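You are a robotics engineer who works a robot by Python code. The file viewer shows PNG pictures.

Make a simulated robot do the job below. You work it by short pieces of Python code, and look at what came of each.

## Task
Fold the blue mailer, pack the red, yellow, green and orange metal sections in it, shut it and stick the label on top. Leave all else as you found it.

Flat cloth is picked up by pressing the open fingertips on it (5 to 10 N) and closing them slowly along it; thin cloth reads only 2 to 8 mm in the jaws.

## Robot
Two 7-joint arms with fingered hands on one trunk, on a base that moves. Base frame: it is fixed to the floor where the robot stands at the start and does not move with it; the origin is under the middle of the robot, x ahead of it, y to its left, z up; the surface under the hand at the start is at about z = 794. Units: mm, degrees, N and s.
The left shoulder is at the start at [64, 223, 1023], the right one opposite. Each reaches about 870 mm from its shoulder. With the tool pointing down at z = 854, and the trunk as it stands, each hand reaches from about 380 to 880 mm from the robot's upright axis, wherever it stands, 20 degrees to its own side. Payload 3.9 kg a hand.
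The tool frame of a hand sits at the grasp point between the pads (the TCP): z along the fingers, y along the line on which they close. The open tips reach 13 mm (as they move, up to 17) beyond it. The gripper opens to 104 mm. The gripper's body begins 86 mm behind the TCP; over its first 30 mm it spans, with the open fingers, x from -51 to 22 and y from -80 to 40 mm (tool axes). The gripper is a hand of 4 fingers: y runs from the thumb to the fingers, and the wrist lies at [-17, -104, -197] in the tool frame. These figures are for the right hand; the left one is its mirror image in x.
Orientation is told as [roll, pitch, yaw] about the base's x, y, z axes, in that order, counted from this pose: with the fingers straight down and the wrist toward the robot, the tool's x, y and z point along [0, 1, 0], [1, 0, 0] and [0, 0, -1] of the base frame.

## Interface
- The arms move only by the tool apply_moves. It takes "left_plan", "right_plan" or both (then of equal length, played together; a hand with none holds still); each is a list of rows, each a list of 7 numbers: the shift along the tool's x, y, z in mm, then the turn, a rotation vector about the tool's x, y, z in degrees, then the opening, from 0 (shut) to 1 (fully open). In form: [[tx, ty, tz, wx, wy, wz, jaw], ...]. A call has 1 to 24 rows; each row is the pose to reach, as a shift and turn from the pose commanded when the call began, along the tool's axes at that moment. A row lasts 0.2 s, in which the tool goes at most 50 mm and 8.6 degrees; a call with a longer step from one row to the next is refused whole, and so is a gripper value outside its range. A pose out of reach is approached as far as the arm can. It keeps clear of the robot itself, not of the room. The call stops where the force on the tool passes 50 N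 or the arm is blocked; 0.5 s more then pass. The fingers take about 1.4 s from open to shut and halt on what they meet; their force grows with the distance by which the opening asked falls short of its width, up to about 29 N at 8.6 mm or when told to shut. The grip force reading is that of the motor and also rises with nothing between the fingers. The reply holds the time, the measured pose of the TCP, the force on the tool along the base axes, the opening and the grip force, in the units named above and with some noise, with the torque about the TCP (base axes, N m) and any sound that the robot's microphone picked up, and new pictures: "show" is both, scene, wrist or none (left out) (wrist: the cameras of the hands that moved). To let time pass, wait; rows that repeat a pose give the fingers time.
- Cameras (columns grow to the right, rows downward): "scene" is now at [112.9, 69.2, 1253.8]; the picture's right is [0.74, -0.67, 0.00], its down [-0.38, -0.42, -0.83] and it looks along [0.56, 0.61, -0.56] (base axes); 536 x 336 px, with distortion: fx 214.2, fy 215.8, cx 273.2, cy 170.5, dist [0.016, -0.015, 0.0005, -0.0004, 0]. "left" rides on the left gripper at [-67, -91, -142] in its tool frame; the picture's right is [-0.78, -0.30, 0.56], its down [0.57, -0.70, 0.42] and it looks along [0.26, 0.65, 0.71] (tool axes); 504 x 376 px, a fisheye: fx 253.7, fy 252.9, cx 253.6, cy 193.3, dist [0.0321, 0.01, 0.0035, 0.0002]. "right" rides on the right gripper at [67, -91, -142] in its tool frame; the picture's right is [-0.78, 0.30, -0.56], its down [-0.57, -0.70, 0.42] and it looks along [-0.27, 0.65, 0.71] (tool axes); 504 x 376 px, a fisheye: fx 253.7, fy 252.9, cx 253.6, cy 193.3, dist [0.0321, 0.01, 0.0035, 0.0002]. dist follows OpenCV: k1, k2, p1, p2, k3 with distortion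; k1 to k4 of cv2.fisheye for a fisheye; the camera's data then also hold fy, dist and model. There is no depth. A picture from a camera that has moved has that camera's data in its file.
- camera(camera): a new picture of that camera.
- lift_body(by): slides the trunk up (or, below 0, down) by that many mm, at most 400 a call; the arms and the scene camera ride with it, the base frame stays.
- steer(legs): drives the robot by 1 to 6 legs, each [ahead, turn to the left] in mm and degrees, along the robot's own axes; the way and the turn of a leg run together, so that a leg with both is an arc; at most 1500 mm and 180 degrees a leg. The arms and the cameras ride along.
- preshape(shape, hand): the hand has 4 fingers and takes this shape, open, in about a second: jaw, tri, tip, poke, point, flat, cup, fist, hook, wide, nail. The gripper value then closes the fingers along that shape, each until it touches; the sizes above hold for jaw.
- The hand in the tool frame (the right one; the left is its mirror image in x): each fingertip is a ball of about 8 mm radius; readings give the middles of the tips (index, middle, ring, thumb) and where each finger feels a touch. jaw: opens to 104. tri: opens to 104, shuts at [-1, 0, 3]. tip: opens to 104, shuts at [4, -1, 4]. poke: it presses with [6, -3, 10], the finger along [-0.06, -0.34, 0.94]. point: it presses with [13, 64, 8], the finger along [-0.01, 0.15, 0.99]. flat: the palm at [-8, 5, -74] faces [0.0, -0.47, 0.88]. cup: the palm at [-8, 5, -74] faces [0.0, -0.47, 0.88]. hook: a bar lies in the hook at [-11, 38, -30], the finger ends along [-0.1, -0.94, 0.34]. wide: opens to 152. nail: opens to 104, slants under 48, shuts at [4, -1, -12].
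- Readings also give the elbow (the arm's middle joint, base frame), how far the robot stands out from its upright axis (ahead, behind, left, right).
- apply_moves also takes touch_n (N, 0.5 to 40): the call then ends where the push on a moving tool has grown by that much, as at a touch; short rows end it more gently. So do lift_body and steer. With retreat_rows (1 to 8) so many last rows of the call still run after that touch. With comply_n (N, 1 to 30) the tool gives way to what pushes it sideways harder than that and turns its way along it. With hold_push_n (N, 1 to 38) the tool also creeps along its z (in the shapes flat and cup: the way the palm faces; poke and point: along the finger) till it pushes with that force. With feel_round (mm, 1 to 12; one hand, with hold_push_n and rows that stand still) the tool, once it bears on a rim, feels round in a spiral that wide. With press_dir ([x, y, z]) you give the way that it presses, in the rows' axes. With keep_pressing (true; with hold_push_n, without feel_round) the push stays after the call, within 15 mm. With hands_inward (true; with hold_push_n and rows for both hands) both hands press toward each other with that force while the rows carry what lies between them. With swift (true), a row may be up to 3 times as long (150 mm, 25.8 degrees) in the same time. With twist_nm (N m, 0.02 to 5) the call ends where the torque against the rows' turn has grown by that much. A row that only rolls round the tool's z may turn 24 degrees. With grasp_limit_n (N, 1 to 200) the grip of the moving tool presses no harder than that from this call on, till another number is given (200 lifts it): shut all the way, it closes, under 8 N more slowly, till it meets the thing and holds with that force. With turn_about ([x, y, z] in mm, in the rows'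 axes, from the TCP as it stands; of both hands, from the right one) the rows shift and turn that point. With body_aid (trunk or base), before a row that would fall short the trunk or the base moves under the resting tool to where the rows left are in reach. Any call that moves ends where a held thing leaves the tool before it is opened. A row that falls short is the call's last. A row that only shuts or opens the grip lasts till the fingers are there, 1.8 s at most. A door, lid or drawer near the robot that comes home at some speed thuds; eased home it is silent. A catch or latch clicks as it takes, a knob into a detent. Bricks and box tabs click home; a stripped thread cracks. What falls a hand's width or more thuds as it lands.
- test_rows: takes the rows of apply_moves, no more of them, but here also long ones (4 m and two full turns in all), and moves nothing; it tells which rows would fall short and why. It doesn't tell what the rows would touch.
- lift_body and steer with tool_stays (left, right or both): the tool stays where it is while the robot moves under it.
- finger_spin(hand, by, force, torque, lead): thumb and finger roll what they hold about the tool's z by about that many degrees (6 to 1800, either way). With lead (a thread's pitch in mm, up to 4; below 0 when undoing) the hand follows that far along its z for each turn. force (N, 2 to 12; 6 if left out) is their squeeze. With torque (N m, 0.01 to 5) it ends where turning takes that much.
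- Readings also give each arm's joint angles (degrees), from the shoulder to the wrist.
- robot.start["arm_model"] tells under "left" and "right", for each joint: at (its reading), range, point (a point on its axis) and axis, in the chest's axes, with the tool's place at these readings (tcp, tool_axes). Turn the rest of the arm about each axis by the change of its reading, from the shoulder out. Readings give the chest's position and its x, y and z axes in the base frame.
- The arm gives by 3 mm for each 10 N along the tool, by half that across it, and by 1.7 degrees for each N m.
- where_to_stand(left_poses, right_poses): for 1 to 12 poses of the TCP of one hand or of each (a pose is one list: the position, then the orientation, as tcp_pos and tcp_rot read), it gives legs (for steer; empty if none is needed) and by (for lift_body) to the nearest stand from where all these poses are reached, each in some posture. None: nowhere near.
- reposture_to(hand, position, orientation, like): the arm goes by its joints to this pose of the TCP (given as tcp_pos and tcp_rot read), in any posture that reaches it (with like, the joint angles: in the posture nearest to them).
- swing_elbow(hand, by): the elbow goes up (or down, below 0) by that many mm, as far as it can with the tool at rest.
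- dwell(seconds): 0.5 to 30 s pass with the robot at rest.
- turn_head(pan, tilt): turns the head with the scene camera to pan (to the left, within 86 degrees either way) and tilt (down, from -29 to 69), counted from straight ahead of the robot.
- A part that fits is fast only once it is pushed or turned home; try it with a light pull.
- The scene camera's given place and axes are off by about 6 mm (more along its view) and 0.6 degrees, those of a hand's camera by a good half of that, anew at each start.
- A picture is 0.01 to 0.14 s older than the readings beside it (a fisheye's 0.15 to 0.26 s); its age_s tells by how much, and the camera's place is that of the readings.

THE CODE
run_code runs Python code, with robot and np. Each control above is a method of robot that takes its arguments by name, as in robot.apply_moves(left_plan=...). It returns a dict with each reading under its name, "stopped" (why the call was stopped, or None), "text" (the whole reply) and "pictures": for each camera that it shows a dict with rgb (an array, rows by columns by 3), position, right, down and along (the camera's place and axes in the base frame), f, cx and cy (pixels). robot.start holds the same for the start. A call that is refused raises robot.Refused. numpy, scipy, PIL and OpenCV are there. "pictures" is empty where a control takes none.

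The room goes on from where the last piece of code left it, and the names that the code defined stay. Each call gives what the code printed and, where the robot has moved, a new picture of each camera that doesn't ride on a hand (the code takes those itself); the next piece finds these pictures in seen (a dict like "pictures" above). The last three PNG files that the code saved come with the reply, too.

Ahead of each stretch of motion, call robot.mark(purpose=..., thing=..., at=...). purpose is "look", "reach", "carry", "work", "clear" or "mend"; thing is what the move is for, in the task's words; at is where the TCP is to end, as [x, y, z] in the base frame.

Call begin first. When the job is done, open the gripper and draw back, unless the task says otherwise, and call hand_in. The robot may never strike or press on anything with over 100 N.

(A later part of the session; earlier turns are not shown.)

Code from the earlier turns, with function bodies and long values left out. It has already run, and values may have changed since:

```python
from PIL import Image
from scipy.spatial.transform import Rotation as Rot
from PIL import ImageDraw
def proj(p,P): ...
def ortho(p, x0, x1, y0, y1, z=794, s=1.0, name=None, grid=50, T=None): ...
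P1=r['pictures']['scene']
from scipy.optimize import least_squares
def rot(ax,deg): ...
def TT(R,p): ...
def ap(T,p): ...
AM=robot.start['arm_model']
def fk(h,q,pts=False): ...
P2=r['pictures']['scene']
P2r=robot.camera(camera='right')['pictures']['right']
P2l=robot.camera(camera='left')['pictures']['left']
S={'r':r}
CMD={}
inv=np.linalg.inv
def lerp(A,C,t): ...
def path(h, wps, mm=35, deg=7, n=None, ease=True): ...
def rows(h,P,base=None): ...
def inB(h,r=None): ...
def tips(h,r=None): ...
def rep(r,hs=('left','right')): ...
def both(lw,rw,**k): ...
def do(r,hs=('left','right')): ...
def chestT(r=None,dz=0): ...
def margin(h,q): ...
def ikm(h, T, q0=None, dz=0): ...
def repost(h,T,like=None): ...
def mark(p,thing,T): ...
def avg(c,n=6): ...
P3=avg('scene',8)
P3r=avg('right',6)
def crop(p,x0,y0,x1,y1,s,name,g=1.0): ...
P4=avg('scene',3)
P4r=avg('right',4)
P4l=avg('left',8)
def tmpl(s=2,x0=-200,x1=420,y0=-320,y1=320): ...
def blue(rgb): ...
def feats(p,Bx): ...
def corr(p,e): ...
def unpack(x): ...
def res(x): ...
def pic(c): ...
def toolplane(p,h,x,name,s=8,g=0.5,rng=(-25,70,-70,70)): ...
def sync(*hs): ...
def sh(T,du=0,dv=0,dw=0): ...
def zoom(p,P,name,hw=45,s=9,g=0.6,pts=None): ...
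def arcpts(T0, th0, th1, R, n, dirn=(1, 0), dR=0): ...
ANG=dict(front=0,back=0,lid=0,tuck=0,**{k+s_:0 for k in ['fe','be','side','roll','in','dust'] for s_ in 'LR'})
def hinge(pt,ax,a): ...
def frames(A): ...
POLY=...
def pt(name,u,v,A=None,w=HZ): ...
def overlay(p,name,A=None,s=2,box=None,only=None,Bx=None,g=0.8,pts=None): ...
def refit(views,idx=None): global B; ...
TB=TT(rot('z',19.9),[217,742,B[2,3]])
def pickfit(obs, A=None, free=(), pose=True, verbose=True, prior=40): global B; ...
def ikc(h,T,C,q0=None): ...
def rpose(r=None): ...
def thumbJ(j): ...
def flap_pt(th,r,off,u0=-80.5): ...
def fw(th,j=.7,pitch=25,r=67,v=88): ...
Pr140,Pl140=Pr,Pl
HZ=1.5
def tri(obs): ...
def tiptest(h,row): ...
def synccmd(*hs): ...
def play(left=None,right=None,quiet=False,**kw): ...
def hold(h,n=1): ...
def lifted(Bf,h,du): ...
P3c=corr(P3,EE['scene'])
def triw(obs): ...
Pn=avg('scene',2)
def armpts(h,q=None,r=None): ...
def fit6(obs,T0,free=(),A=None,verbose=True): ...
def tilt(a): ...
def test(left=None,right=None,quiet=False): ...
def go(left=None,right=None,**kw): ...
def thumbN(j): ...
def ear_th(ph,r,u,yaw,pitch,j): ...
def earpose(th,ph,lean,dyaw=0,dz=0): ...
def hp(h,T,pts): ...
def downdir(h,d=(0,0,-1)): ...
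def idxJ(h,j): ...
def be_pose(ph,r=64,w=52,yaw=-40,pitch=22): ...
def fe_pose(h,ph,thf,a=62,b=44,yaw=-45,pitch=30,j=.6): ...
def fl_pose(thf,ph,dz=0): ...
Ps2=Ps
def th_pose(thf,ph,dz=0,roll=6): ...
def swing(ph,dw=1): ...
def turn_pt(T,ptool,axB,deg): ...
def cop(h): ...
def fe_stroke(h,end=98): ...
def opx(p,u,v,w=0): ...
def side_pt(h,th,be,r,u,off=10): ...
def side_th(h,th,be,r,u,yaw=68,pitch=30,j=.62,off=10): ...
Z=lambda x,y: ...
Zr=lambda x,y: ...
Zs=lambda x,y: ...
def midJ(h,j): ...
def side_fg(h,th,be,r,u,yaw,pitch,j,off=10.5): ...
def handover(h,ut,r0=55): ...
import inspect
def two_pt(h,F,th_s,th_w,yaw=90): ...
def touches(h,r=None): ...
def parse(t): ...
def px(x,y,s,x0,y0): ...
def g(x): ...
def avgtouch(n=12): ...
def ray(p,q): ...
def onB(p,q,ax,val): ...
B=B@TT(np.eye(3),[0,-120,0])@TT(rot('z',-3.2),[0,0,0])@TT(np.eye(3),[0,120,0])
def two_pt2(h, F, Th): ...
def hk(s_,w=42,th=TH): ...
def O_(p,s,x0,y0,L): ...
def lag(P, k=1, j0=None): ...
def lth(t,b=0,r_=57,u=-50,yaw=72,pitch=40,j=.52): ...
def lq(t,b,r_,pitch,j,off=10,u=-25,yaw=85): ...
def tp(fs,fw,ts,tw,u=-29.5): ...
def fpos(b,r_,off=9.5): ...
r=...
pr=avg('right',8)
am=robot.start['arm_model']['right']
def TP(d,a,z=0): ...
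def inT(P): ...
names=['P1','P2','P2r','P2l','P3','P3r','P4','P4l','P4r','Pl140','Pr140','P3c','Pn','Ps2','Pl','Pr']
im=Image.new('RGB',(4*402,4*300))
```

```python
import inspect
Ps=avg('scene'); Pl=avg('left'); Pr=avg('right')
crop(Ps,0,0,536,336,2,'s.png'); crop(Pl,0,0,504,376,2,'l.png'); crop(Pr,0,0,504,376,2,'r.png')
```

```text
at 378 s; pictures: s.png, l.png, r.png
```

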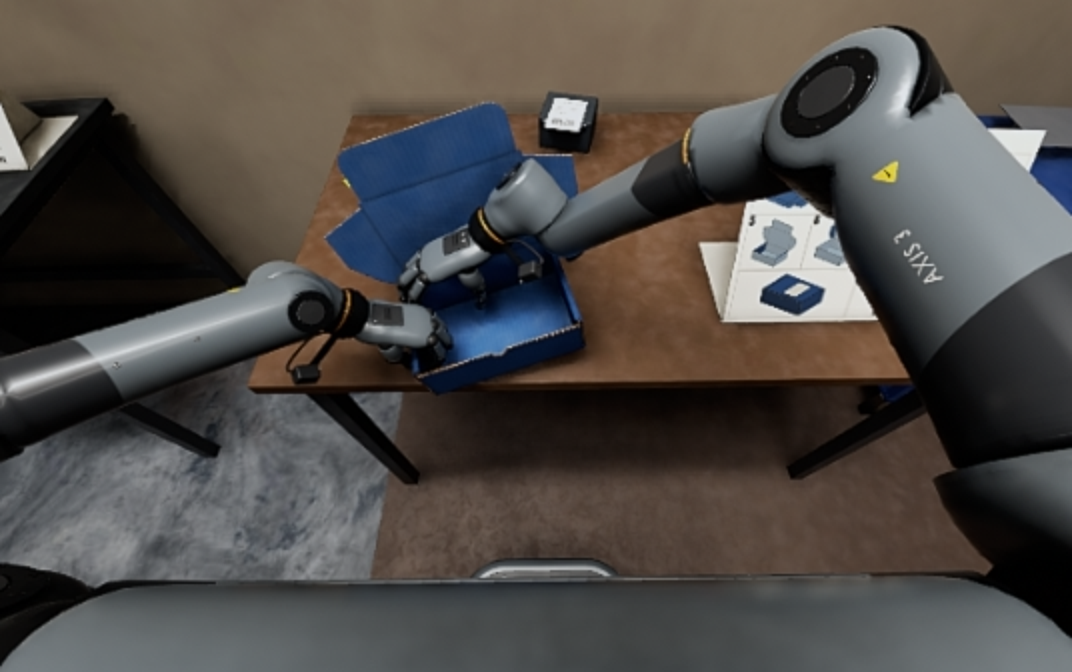

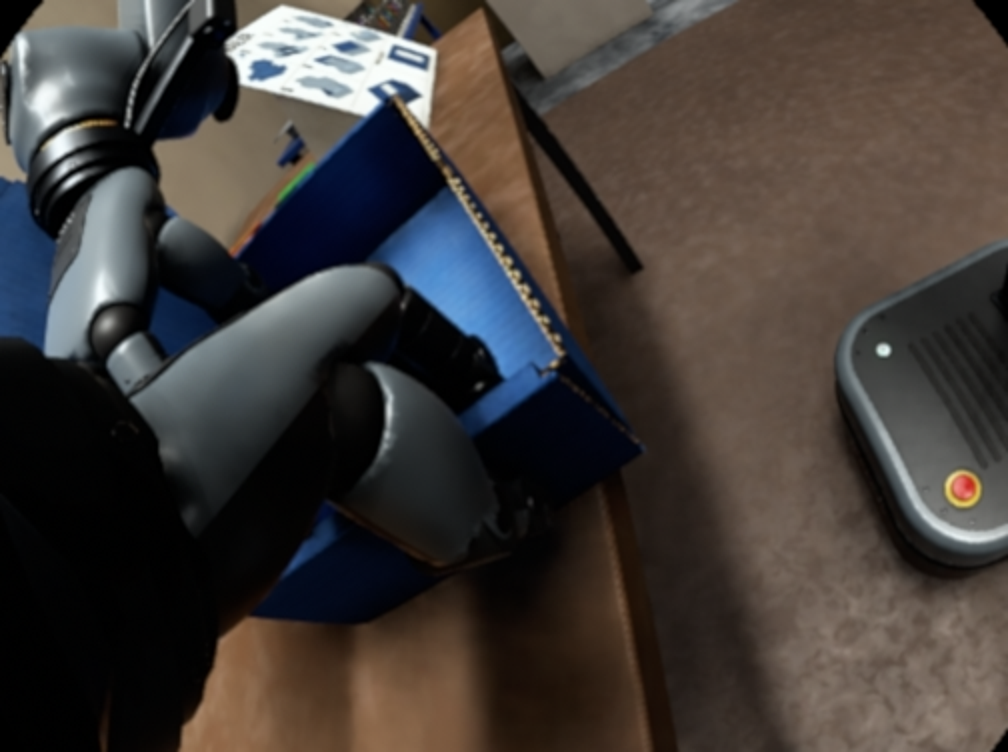

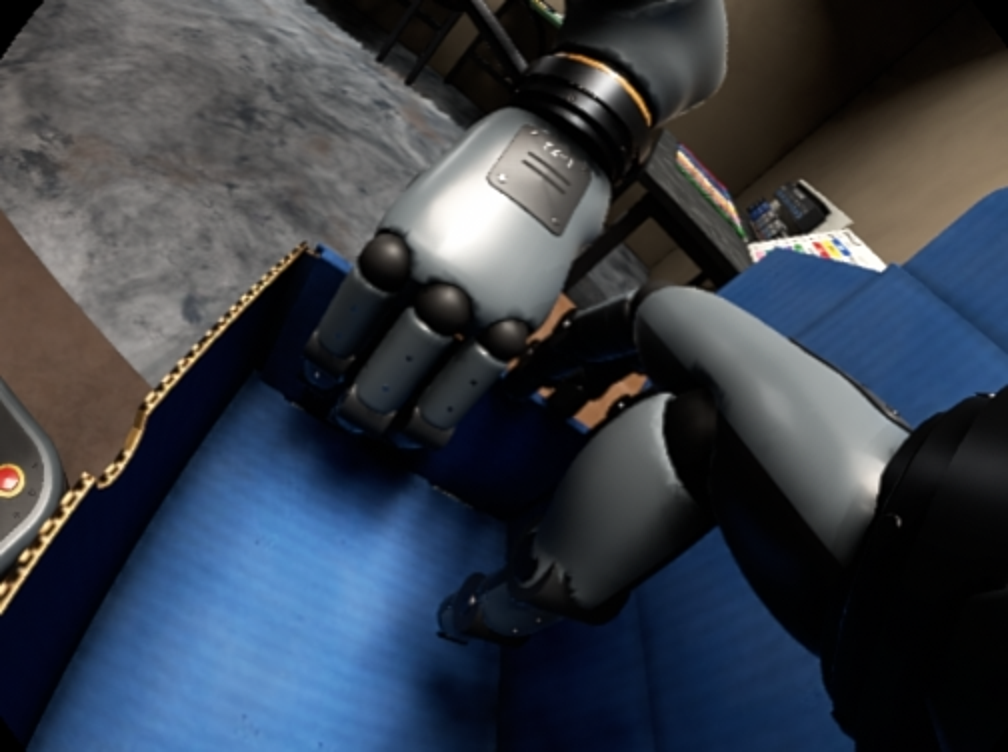

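```python
overlay(Ps,'s.png',ANG,5,(150,40,310,210),g=0.7)
overlay(Pl,'l.png',ANG,2,(0,0,504,376),only=['base','front','sideL','sideR','inR'],g=0.7)
overlay(Pr,'r.png',ANG,2,(0,0,504,376),only=['base','front','back','lid','tuck','dustL'],g=0.7)
print(S['r']['text'])
print(POLY)
```

```text
clock: 378.0
left_tcp_pos: [325.8, 473.1, 827.5]
left_tcp_rot: [0.4, -4.0, -57.8]
left_ft_force: [2.0, 6.3, 0.9]
left_mean force: [1.47, 3.99, 2.02]
left_moment: [-0.08, 0.04, 0.03]
left_grip_width: 9.5
left_finger_force: 28.7
left_shape: jaw
left_fingertips: [[-7.9, 9.4, 3.2], [10.6, 9.0, 0.7], [29.8, 8.6, -1.8], [1.6, -11.1, 1.9]]
left_touch: [[-8.5, 3.3, 3.0], [10.9, 4.2, 0.7], [30.1, 3.1, -0.8], [1.2, -6.0, 0.5]]
left_joint angles: [25.4, 75.1, -51.1, 119.8, 93.5, -39.9, -43.7]
left_elbow: [-38.8, 676.1, 1143.3]
right_tcp_pos: [408.6, 468.3, 874.5]
right_tcp_rot: [-1.0, -9.5, 118.1]
right_ft_force: [-5.6, -2.2, 27.6]
right_mean force: [-2.44, -3.28, 19.65]
right_moment: [1.6, 0.59, 0.3]
right_grip_width: 87.1
right_finger_force: 0.2
right_shape: jaw
right_fingertips: [[10.4, 50.0, 4.3], [-11.2, 57.3, 3.9], [-34.4, 48.4, 1.2], [0.0, -50.5, 3.3]]
right_touch: [[15.8, 54.3, 11.2], [-11.5, 58.7, 11.9], -, -]
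right_joint angles: [95.8, 20.4, -127.2, 72.5, 21.6, 30.7, 66.2]
right_elbow: [392.5, 84.3, 1245.6]
right joints allow a turn about the tool's z of: [140.0, -40.0]
trunk travel left (down, up): [-667.0, 273.0]
robot x, y, heading: [-36.6, 151.2, 19.1]
stands out: [605.0, 236.0, 559.0, 288.0]
chest position: [-40.0, 153.5, 1219.5]
chest axes: [[0.9443, 0.329, 0.0035], [-0.329, 0.9443, 0.0006], [-0.0031, -0.0017, 1.0]]
head pan, tilt: [0.0, 58.0]
heard: click, click
{'base': [(-80.5, -123.75), (80.5, -123.75), (80.5, 123.75), (-80.5, 123.75)], 'front': [(-80.5, -120), (-157, -120), (-157, -10.5), (-149.6, -7.4), (-146.5, 0), (-149.6, 7.4), (-157, 10.5), (-157, 120), (-80.5, 120)], 'back': [(80.5, -120), (157.5, -120), (157.5, 120), (80.5, 120)], 'lid': [(157.5, -113), (316, -113), (316, 113), (157.5, 113)], 'tuck': [(316, -108), (368, -108), (380, -103), (385, -91), (385, 91), (380, 103), (368, 108), (316, 108)], 'feL': [(-83.5, 120), (-155, 120), (-153.5, 172), (-140, 197), (-83.5, 197)], 'beL': [(83.5, 120), (155, 120), (153.5, 172), (140, 197), (83.5, 197)], 'sideL': [(-81, 123.75), (81, 123.75), (81, 201), (-81, 201)], 'rollL': [(-78, 201), (78, 201), (78, 208), (-78, 208)], 'inL': [(-77.5, 208), (-75, 282), (-55, 282), (-54, 287), (-31, 287), (-30, 282), (30, 282), (31, 287), (54, 287), (55, 282), (75, 282), (77.5, 208)], 'dustL': [(159, 113), (170, 136), (186, 155), (205, 169), (228, 180), (286, 180), (308, 113)], 'feR': [(-83.5, -120), (-155, -120), (-153.5, -172), (-140, -197), (-83.5, -197)], 'beR': [(83.5, -120), (155, -120), (153.5, -172), (140, -197), (83.5, -197)], 'sideR': [(-81, -123.75), (81, -123.75), (81, -201), (-81, -201)], 'rollR': [(-78, -201), (78, -201), (78, -208), (-78, -208)], 'inR': [(-77.5, -208), (-75, -282), (-55, -282), (-54, -287), (-31, -287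), (-30, -282), (30, -282), (31, -287), (54, -287), (55, -282), (75, -282), (77.5, -208)], 'dustR': [(159, -113), (170, -136), (186, -155), (205, -169), (228, -180), (286, -180), (308, -113)]}
at 378 s; pictures: s.png, l.png, r.png
```

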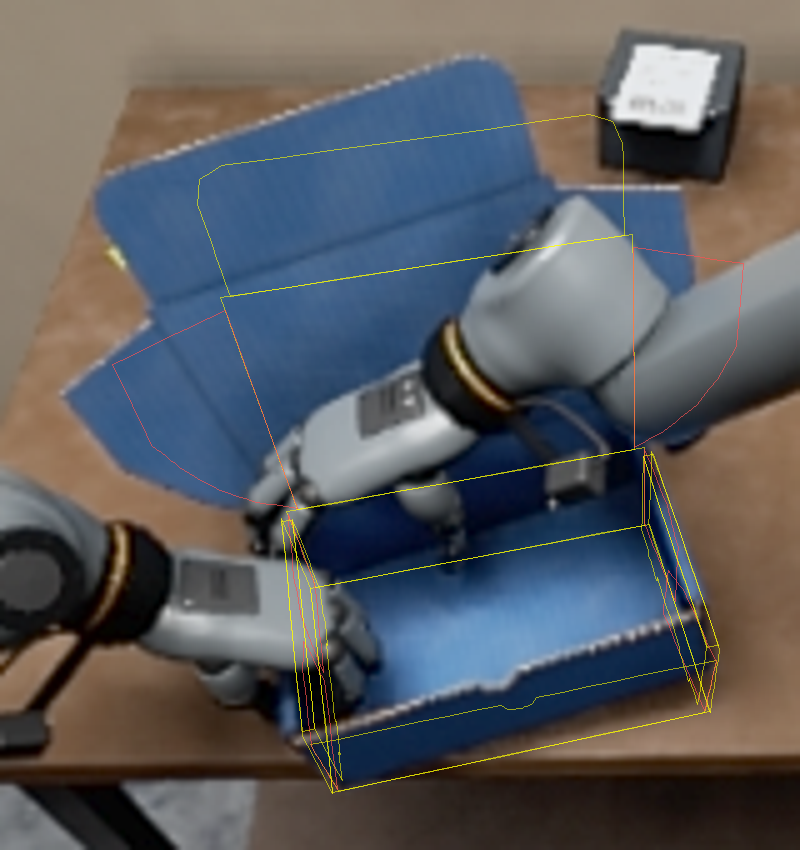

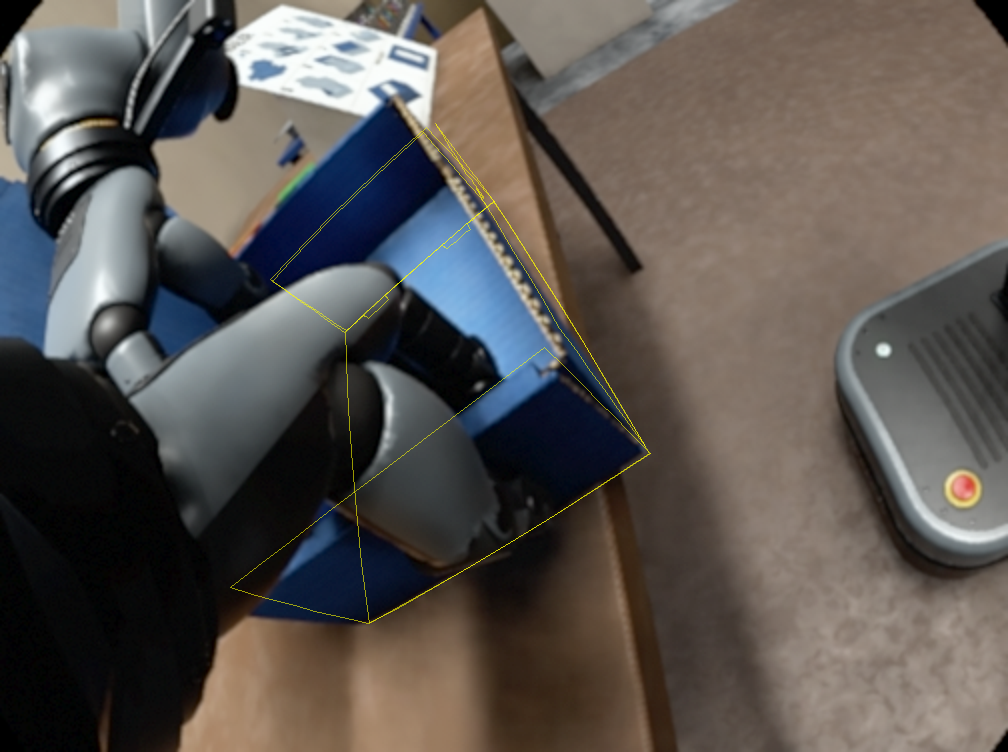

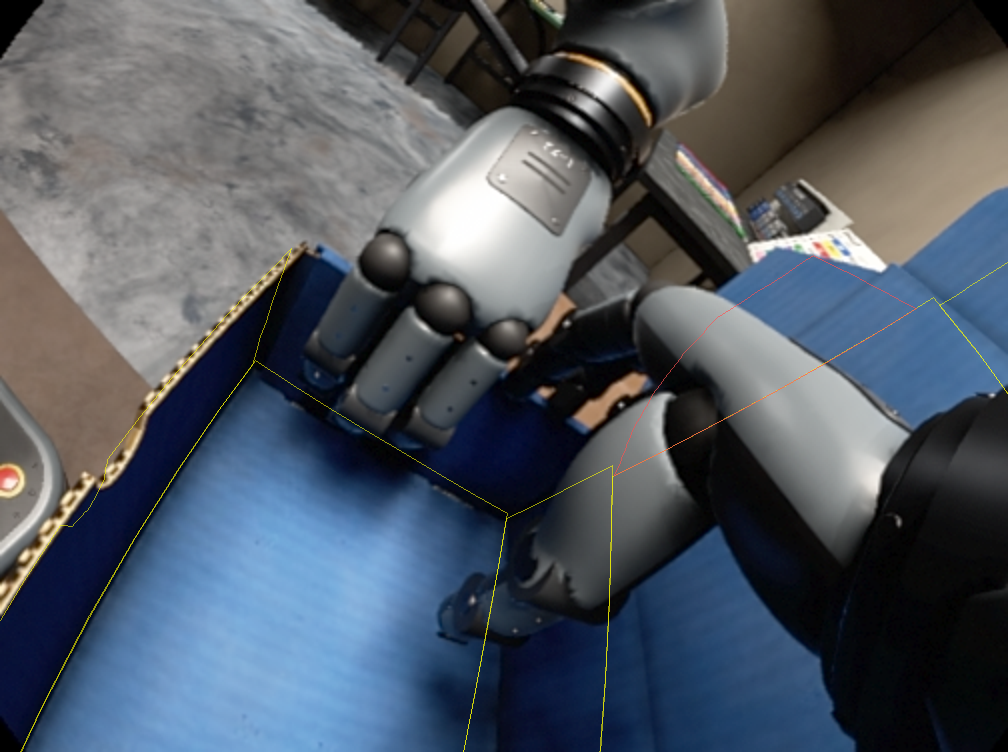

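```python
def fit6(obs,free=()):
    A0=dict(ANG)
    def get(x):
        A_=dict(A0)
        for k,a in zip(free,x[6:]): A_[k]=A0[k]+a
        return B@TT(Rot.from_rotvec(np.radians(x[3:6])).as_matrix(),x[:3]),A_
    def f(x):
        T,A_=get(x); Fm=frames(A_)
        return np.r_[np.concatenate([proj(p,ap(T@Fm[n],[u,v,HZ]))[0]-(np.array(px)/s_-.5+.5/s_) for p,s_,px,n,u,v in obs]),x/200]
    s=least_squares(f,np.zeros(6+len(free))); print(np.round(s.x,1),np.round(s.fun[:-len(s.x)],1)); return get(s.x)
obs=O_(Ps,5,150,40,[(296,742,'front',-157,120),(700,612,'front',-157,-120),(63,394,'dustL',286,180),(681,188,'dustR',286,-180)])+O_(Pl,2,0,0,[(645,450,'base',-80.5,123.75),(368,622,'base',80.5,123.75),(395,97,'front',-157,-120),(563,357,'front',-157,120)])+O_(Pr,2,0,0,[(303,245,'front',-157,120),(773,249,'dustL',286,180)])
B6,A6=fit6(obs,('back','front'))
overlay(Ps,'s.png',A6,5,(150,40,310,210),g=0.7,Bx=B6)
print(ap(inv(B)@B6,[[80,123,0],[-80,123,0],[80,-123,0],[-80,-123,0]]))
```

```text
[ 3.5 -1.1 17.  -9.   0.   1.1 -0.8  1.4] [-0.3  0.2 -0.7  1.2 -0.  -1.3  0.4  1.6 -0.7 -0.2  1.2  0.3 -1.8 -0.6  0.9 -0.1  0.3  1.   1.  -0.6]
[[  81.2  121.9   -2.5]
 [ -78.8  118.9   -2.2]
 [  85.7 -121.    36.2]
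 [ -74.2 -124.    36.4]]
at 378 s; pictures: s.png
```

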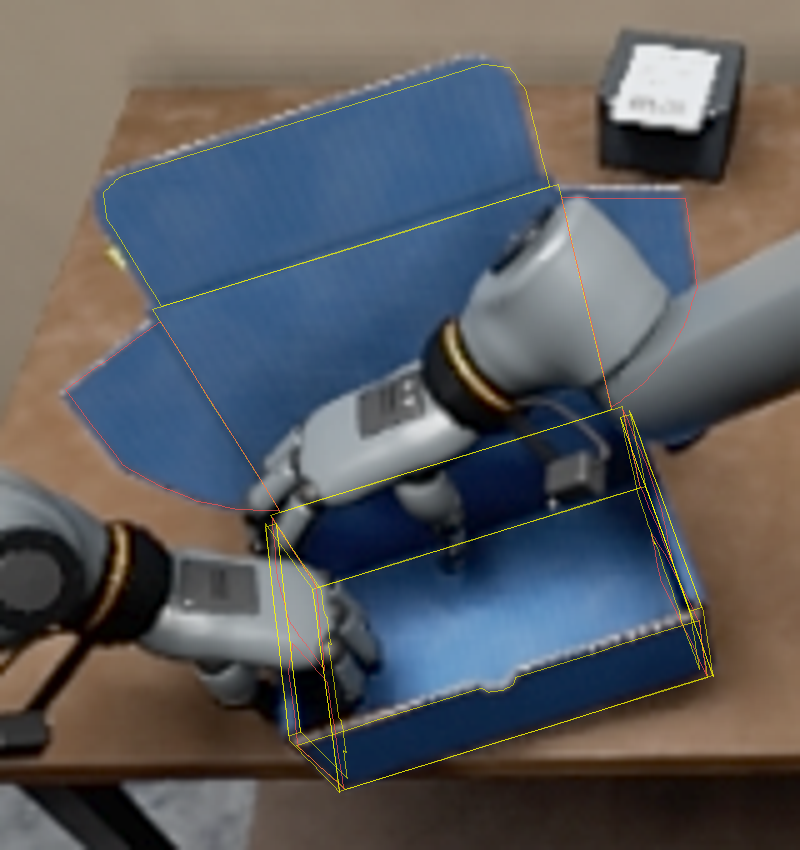

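```python
E=triw([(Pl,2,(963,488)),(Pr,2,(6,481))]); print('estop',E)
rp=rpose(); RB=TT(rot('z',rp[2]),[rp[0],rp[1],0]); print(rp, ap(inv(RB),E))
for z in [E[2]-25]:
    ortho(Pl,-350,350,-350,350,z=z,s=1,name='l.png',T=RB)
for h in ['right']:
    print({k:np.round(v,1) if k!='range' else v for k,v in AM[h].items()})
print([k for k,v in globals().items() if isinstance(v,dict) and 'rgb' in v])
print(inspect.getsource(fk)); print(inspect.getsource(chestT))
```

```text
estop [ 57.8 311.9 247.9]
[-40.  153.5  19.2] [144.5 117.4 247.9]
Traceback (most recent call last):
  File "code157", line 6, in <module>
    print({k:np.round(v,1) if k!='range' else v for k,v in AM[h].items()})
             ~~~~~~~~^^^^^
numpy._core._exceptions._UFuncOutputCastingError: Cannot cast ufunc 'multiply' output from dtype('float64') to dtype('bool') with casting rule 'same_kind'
at 378 s; pictures: l.png
```

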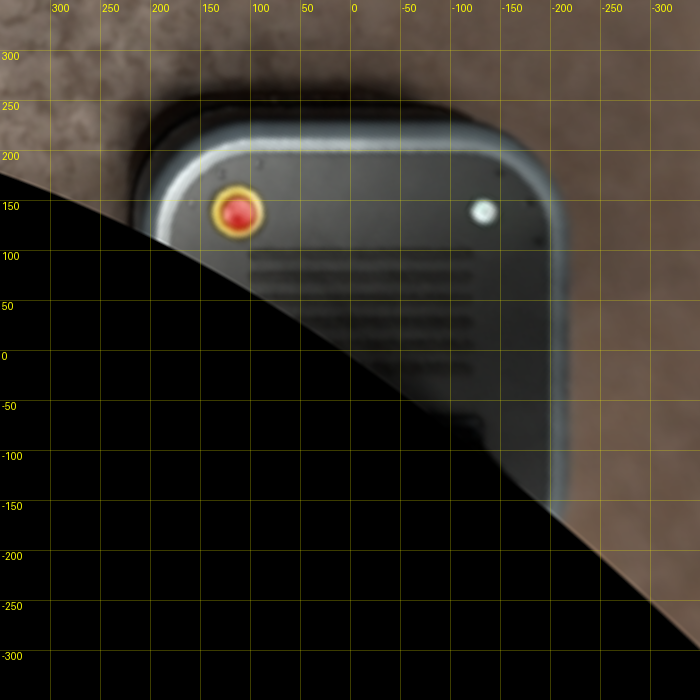

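```python
print(AM['right'])
L=[(k,v) for k,v in globals().items() if isinstance(v,dict) and 'rgb' in v]
print([k for k,v in L])
ims=[Image.fromarray(v['rgb']).resize((336,250)) for k,v in L]
W=Image.new('RGB',(336*5,250*((len(ims)+4)//5)))
for i,(im,(k,v)) in enumerate(zip(ims,L)):
    d=ImageDraw.Draw(im); d.text((3,3),k,fill=(255,255,0)); W.paste(im,(336*(i%5),250*(i//5)))
W.save('s.png')
```

```text
{'at': [85.2, 39.57, -52.39, 100.73, 59.36, -99.03, 70.15], 'range': [[-66.0, 170.0], [-23.0, 147.0], [-147.0, 147.0], [2.0, 144.0], [-164.0, 164.0], [-115.0, 115.0], [-172.0, 172.0]], 'point': [[69.9, -153.7, -3.9], [90.3, -217.6, 14.0], [170.3, -251.2, 17.4], [367.3, -303.5, 35.3], [415.2, -208.6, 74.1], [501.7, -14.3, 184.8], [534.8, -14.3, 140.8]], 'axis': [[0.0, -0.9554, 0.2954], [-0.0836, -0.2943, -0.952], [0.9214, -0.3866, 0.0386], [-0.1653, -0.3002, 0.9395], [0.174, 0.9288, 0.3274], [0.751, -0.3401, 0.5659], [0.6017, -0.0002, -0.7987]], 'slides': [False, False, False, False, False, False, False], 'tcp': [606.1, 2.5, -11.8], 'tool_axes': [[0.0006, 1.0, 0.0002], [1.0, -0.0006, -0.0001], [-0.0001, 0.0002, -1.0]]}
['P1', 'P2', 'P2r', 'P2l', 'pl', 'P3', 'P3r', 'P4', 'P4l', 'P4r', 'Pl', 'Pr', 'Ps', 'Pr140', 'Pl140', 'P3c', 'Pn', 'Ps2', 'ps', 'pr', 'p', 'pl0', 'pl1', 'pl2']
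at 378 s; pictures: s.png
```

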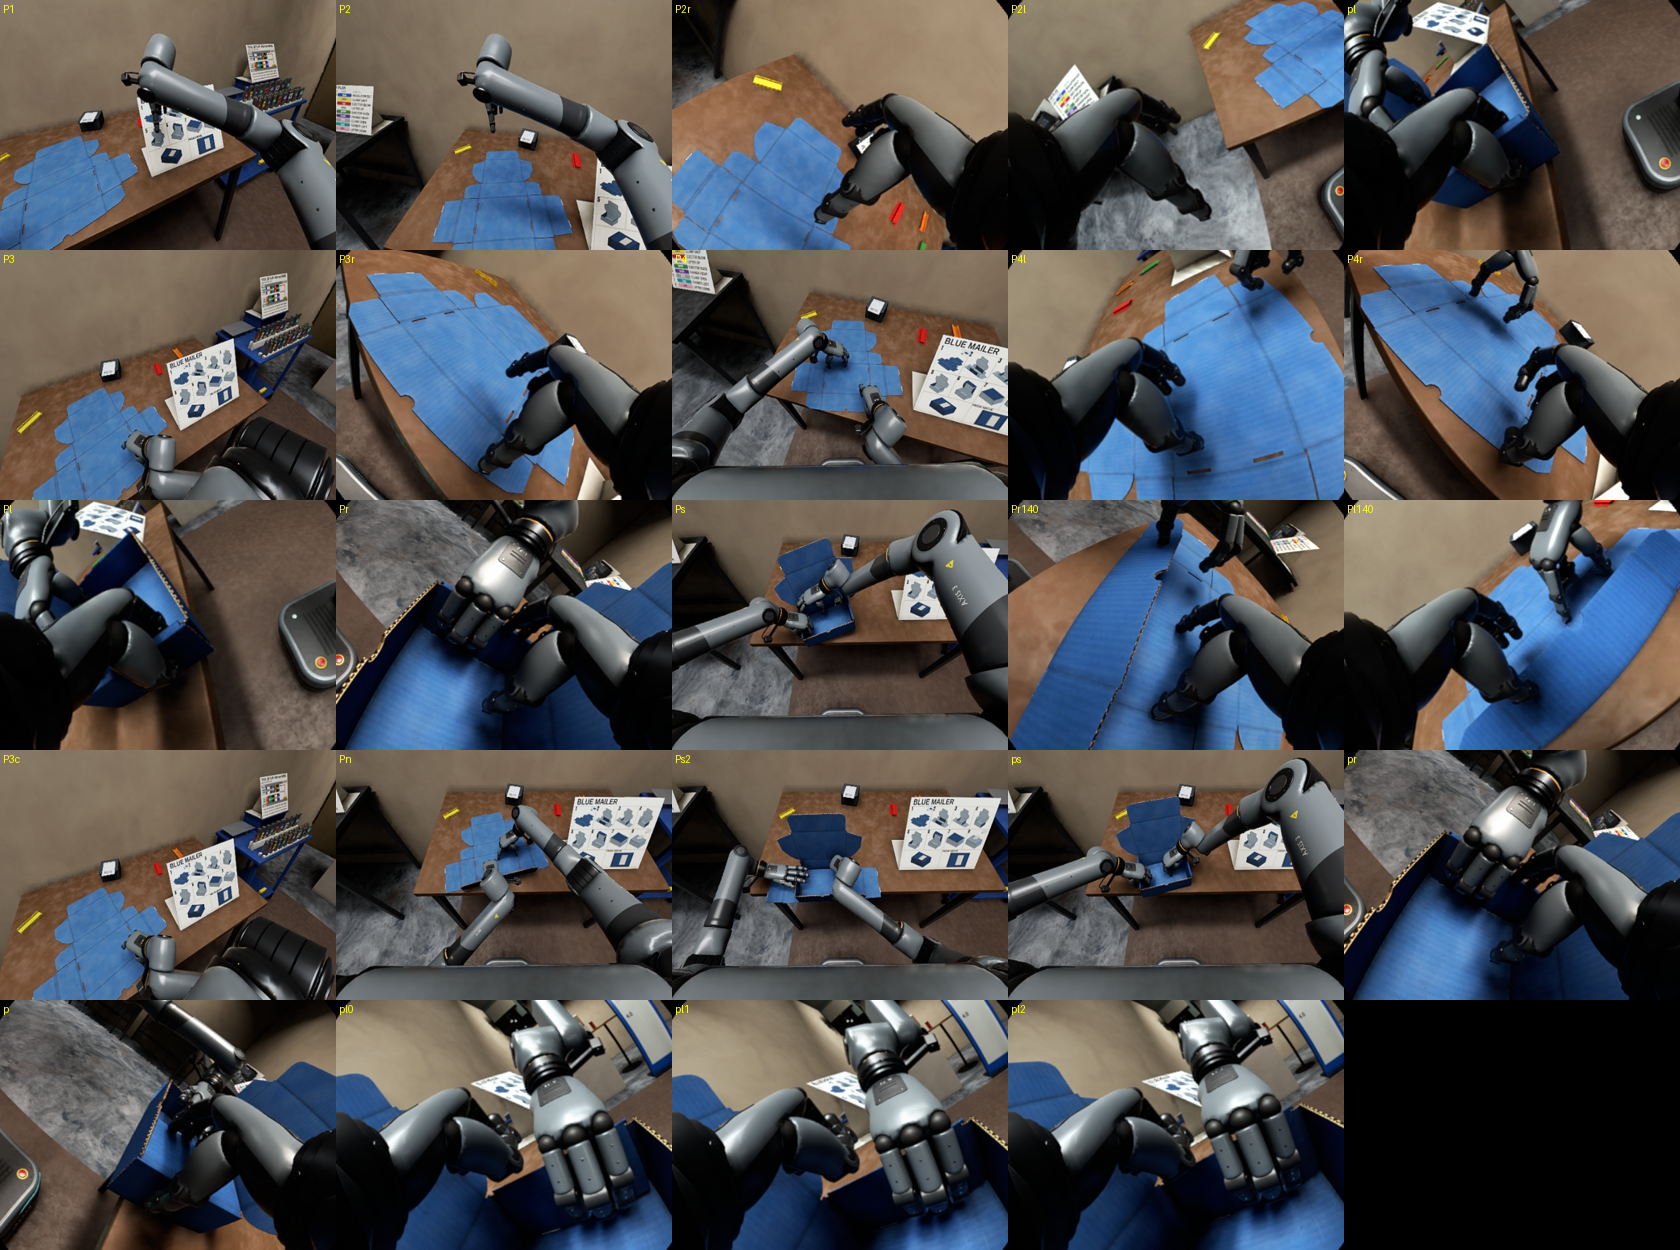

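```python
def tile(ims,name,cols=None):
    cols=cols or len(ims); w=max(i.width for i in ims); h=max(i.height for i in ims)
    W=Image.new('RGB',(w*cols,h*((len(ims)+cols-1)//cols)))
    for i,im in enumerate(ims): W.paste(im,(w*(i%cols),h*(i//cols)))
    W.save(name)
tile([ortho(p,380,760,-1250,-750,z=803,s=1.5,T=TB) for p in (P2r,P4l,P4,P3)],'s.png',2)
tile([ortho(p,400,660,-220,40,z=803,s=2,T=TB) for p in (P2r,P2l,P3,Pn,Ps2,P3r)],'l.png',3)
print(TB)
```

```text
[[  0.9  -0.3   0.  217. ]
 [  0.3   0.9   0.  742. ]
 [  0.    0.    1.  792.9]
 [  0.    0.    0.    1. ]]
at 378 s; pictures: s.png, l.png
```

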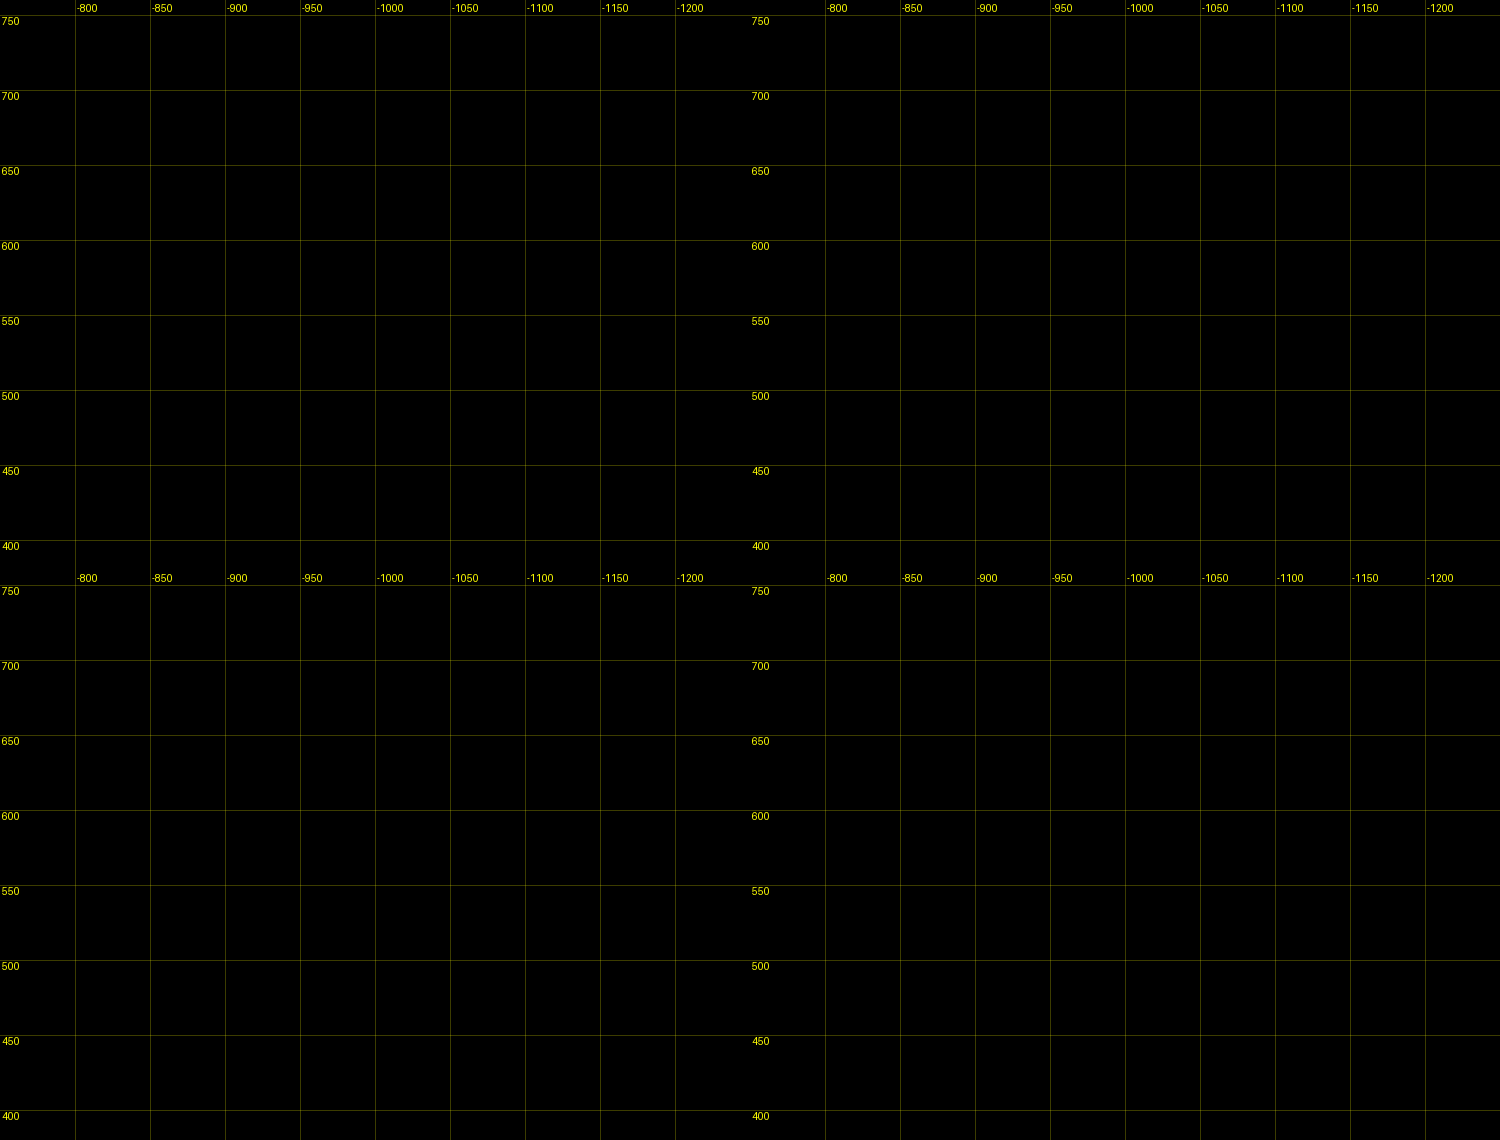

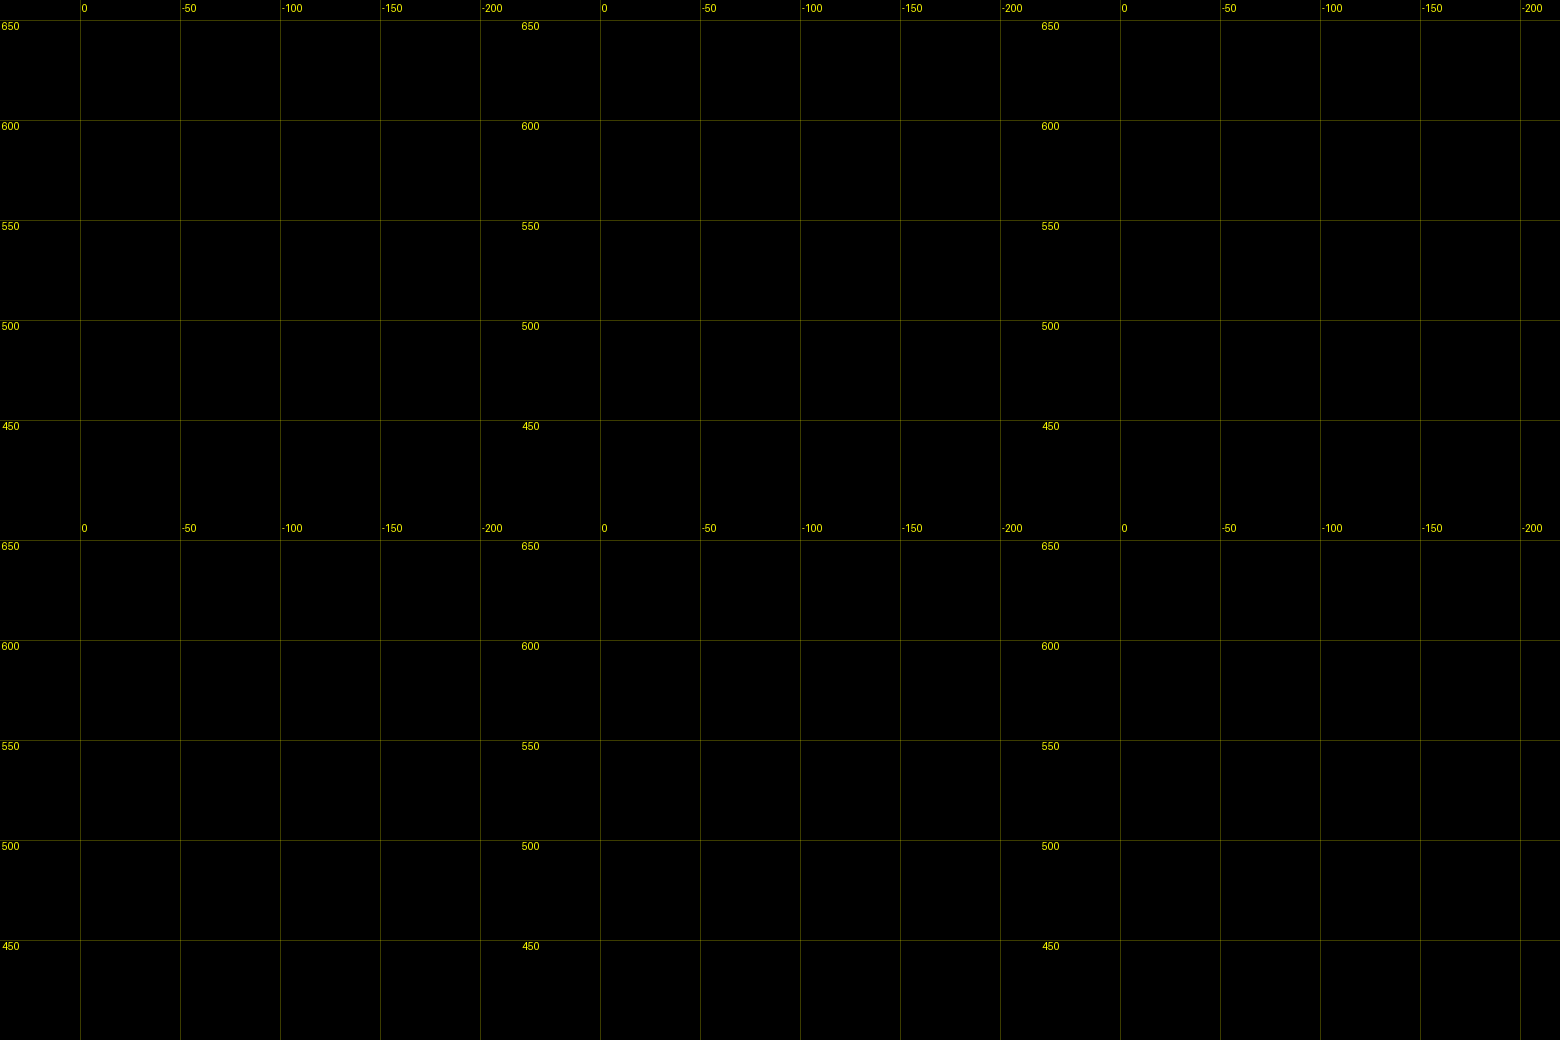

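```python
tile([ortho(p,380,760,-1250,-750,z=0,s=1.5,T=TB) for p in (P2r,P4l,P4,P3)],'s.png',2)
tile([ortho(p,400,660,-220,40,z=0,s=1.6,T=TB) for p in (P2r,P2l,P3,Pn,Ps2,P3r)],'l.png',3)
```

```text
at 378 s; pictures: s.png, l.png
```

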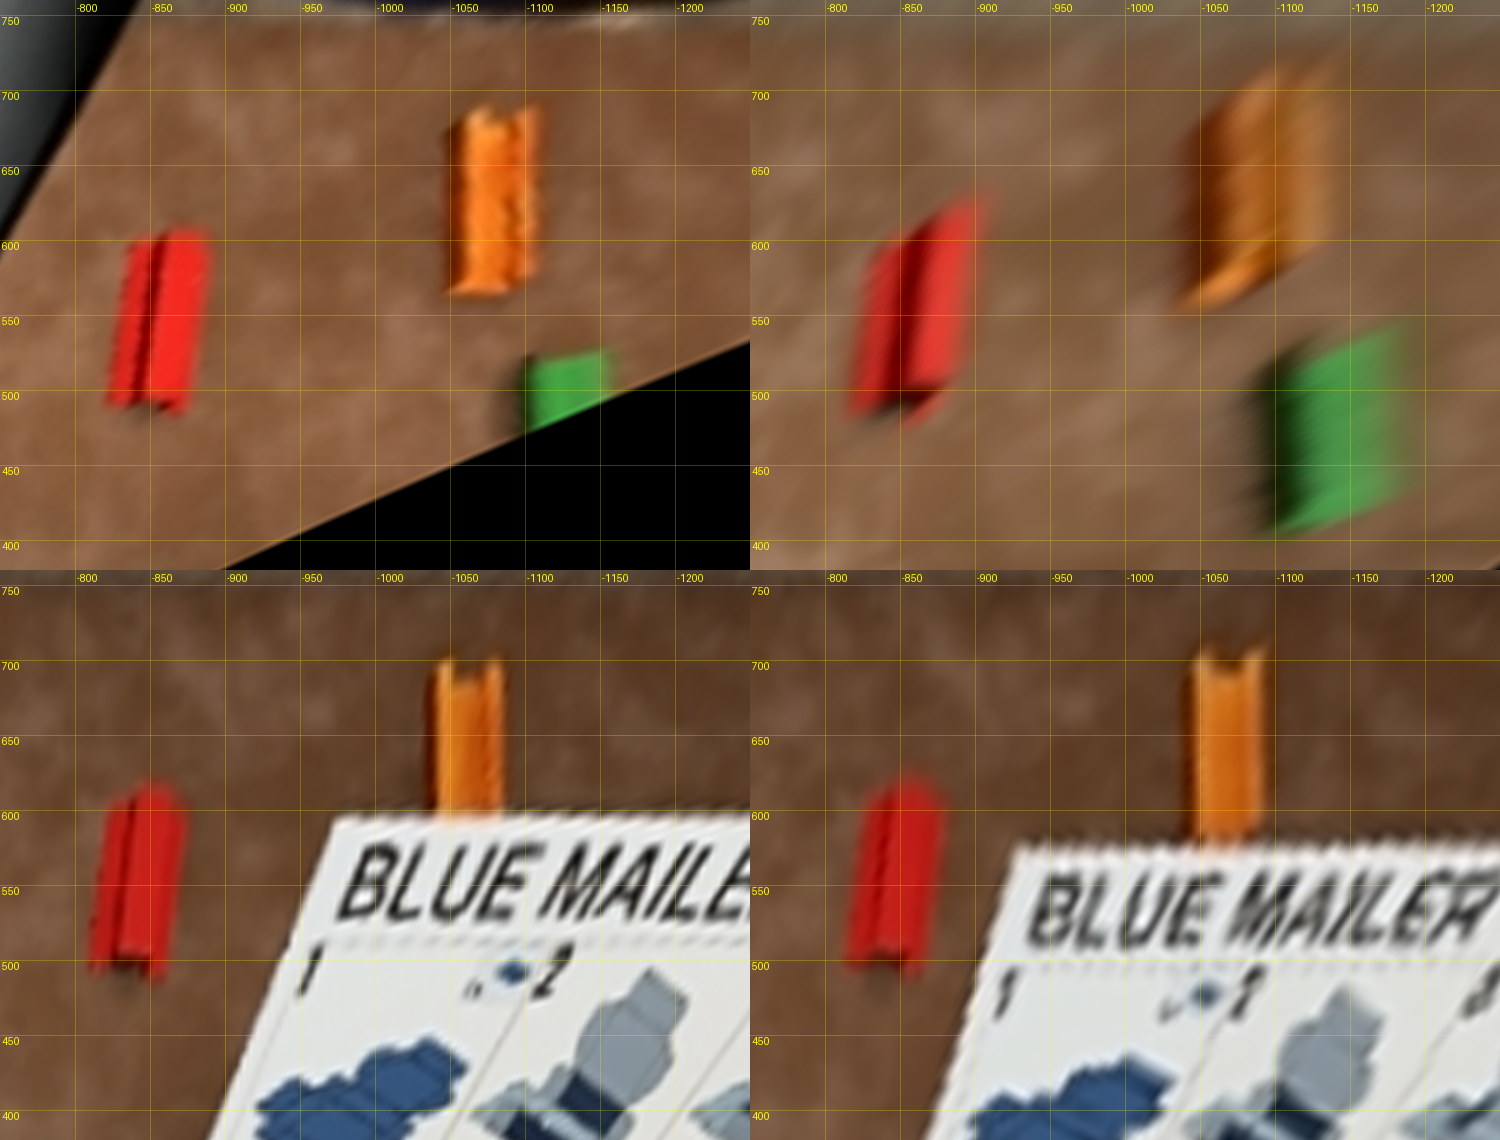

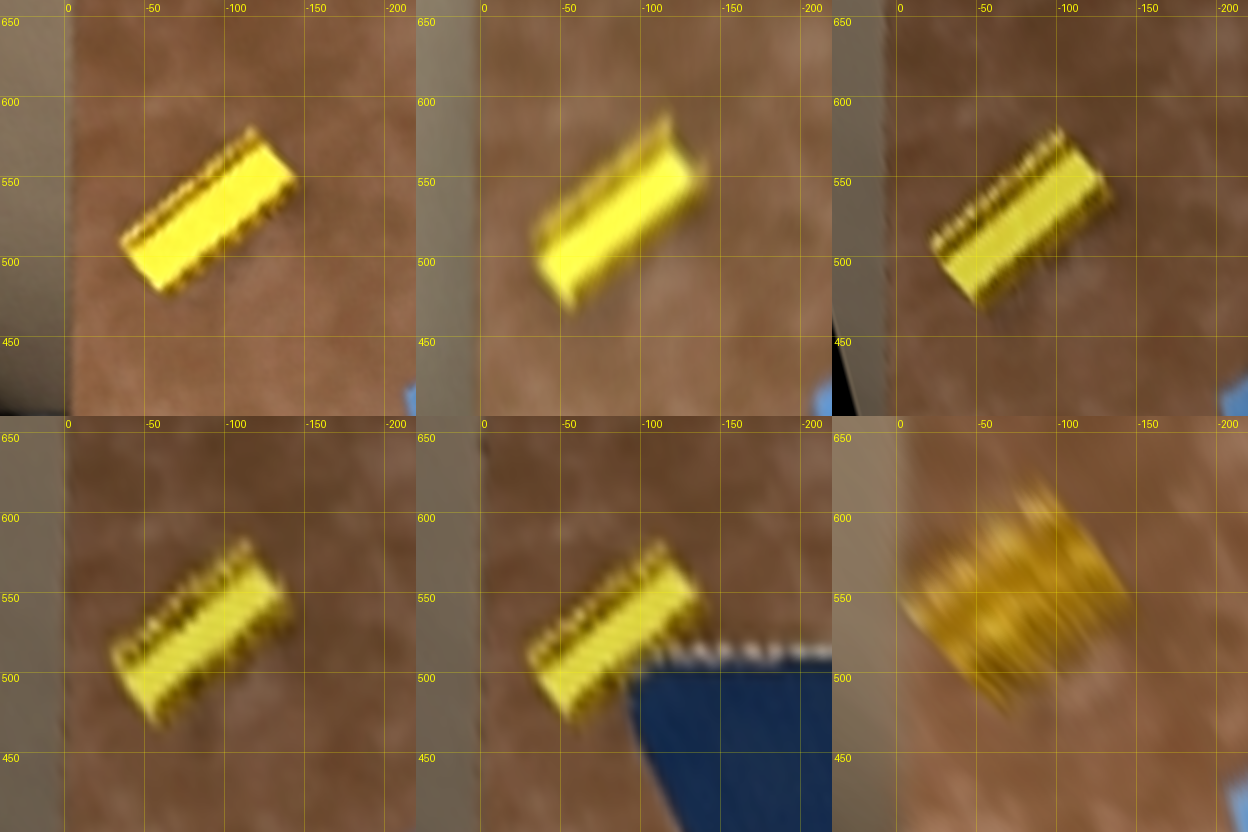

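```python
def zoomat(p,P,r,s,g=0.6):
    c=proj(p,P)[0]; x0=int(round(c[0]-r)); y0=int(round(c[1]-r))
    a=np.zeros((2*r,2*r,3),np.uint8); H,W=p['rgb'].shape[:2]
    xs=slice(max(x0,0),min(x0+2*r,W)); ys=slice(max(y0,0),min(y0+2*r,H))
    a[ys.start-y0:ys.stop-y0,xs.start-x0:xs.stop-x0]=p['rgb'][ys,xs]
    im=Image.fromarray((255*(a/255.)**g).astype(np.uint8)).resize((2*r*s,2*r*s),Image.BICUBIC); return im,(x0,y0)
LB=TP(640,531,50)
Z=[zoomat(p,LB,30,8) for p in (P1,P2,P3c,P4,Ps,P4r,P3r,Pl140,P2r)]
tile([z[0] for z in Z],'s.png',3); print([z[1] for z in Z])
for p in (P1,P2,P3c,P4,Ps,P4r,P3r,Pl140,P2r): print(inT(p['position']))
```

```text
[(115, 130), (276, 156), (143, 130), (297, 48), (252, 29), (320, 94), (323, 114), (239, 24), (262, 188)]
[-322.7  680.9  468. ]
[-178.4  517.5  597.7]
[-195.9  574.3  641.2]
[-203.6  515.2  616.3]
[-320.   468.4  621.7]
[-78.4 535.6 175.6]
[-54.9 548.9 196.7]
[-26.9 408.7 177.1]
[159.9 349.  500.7]
at 378 s; pictures: s.png
```

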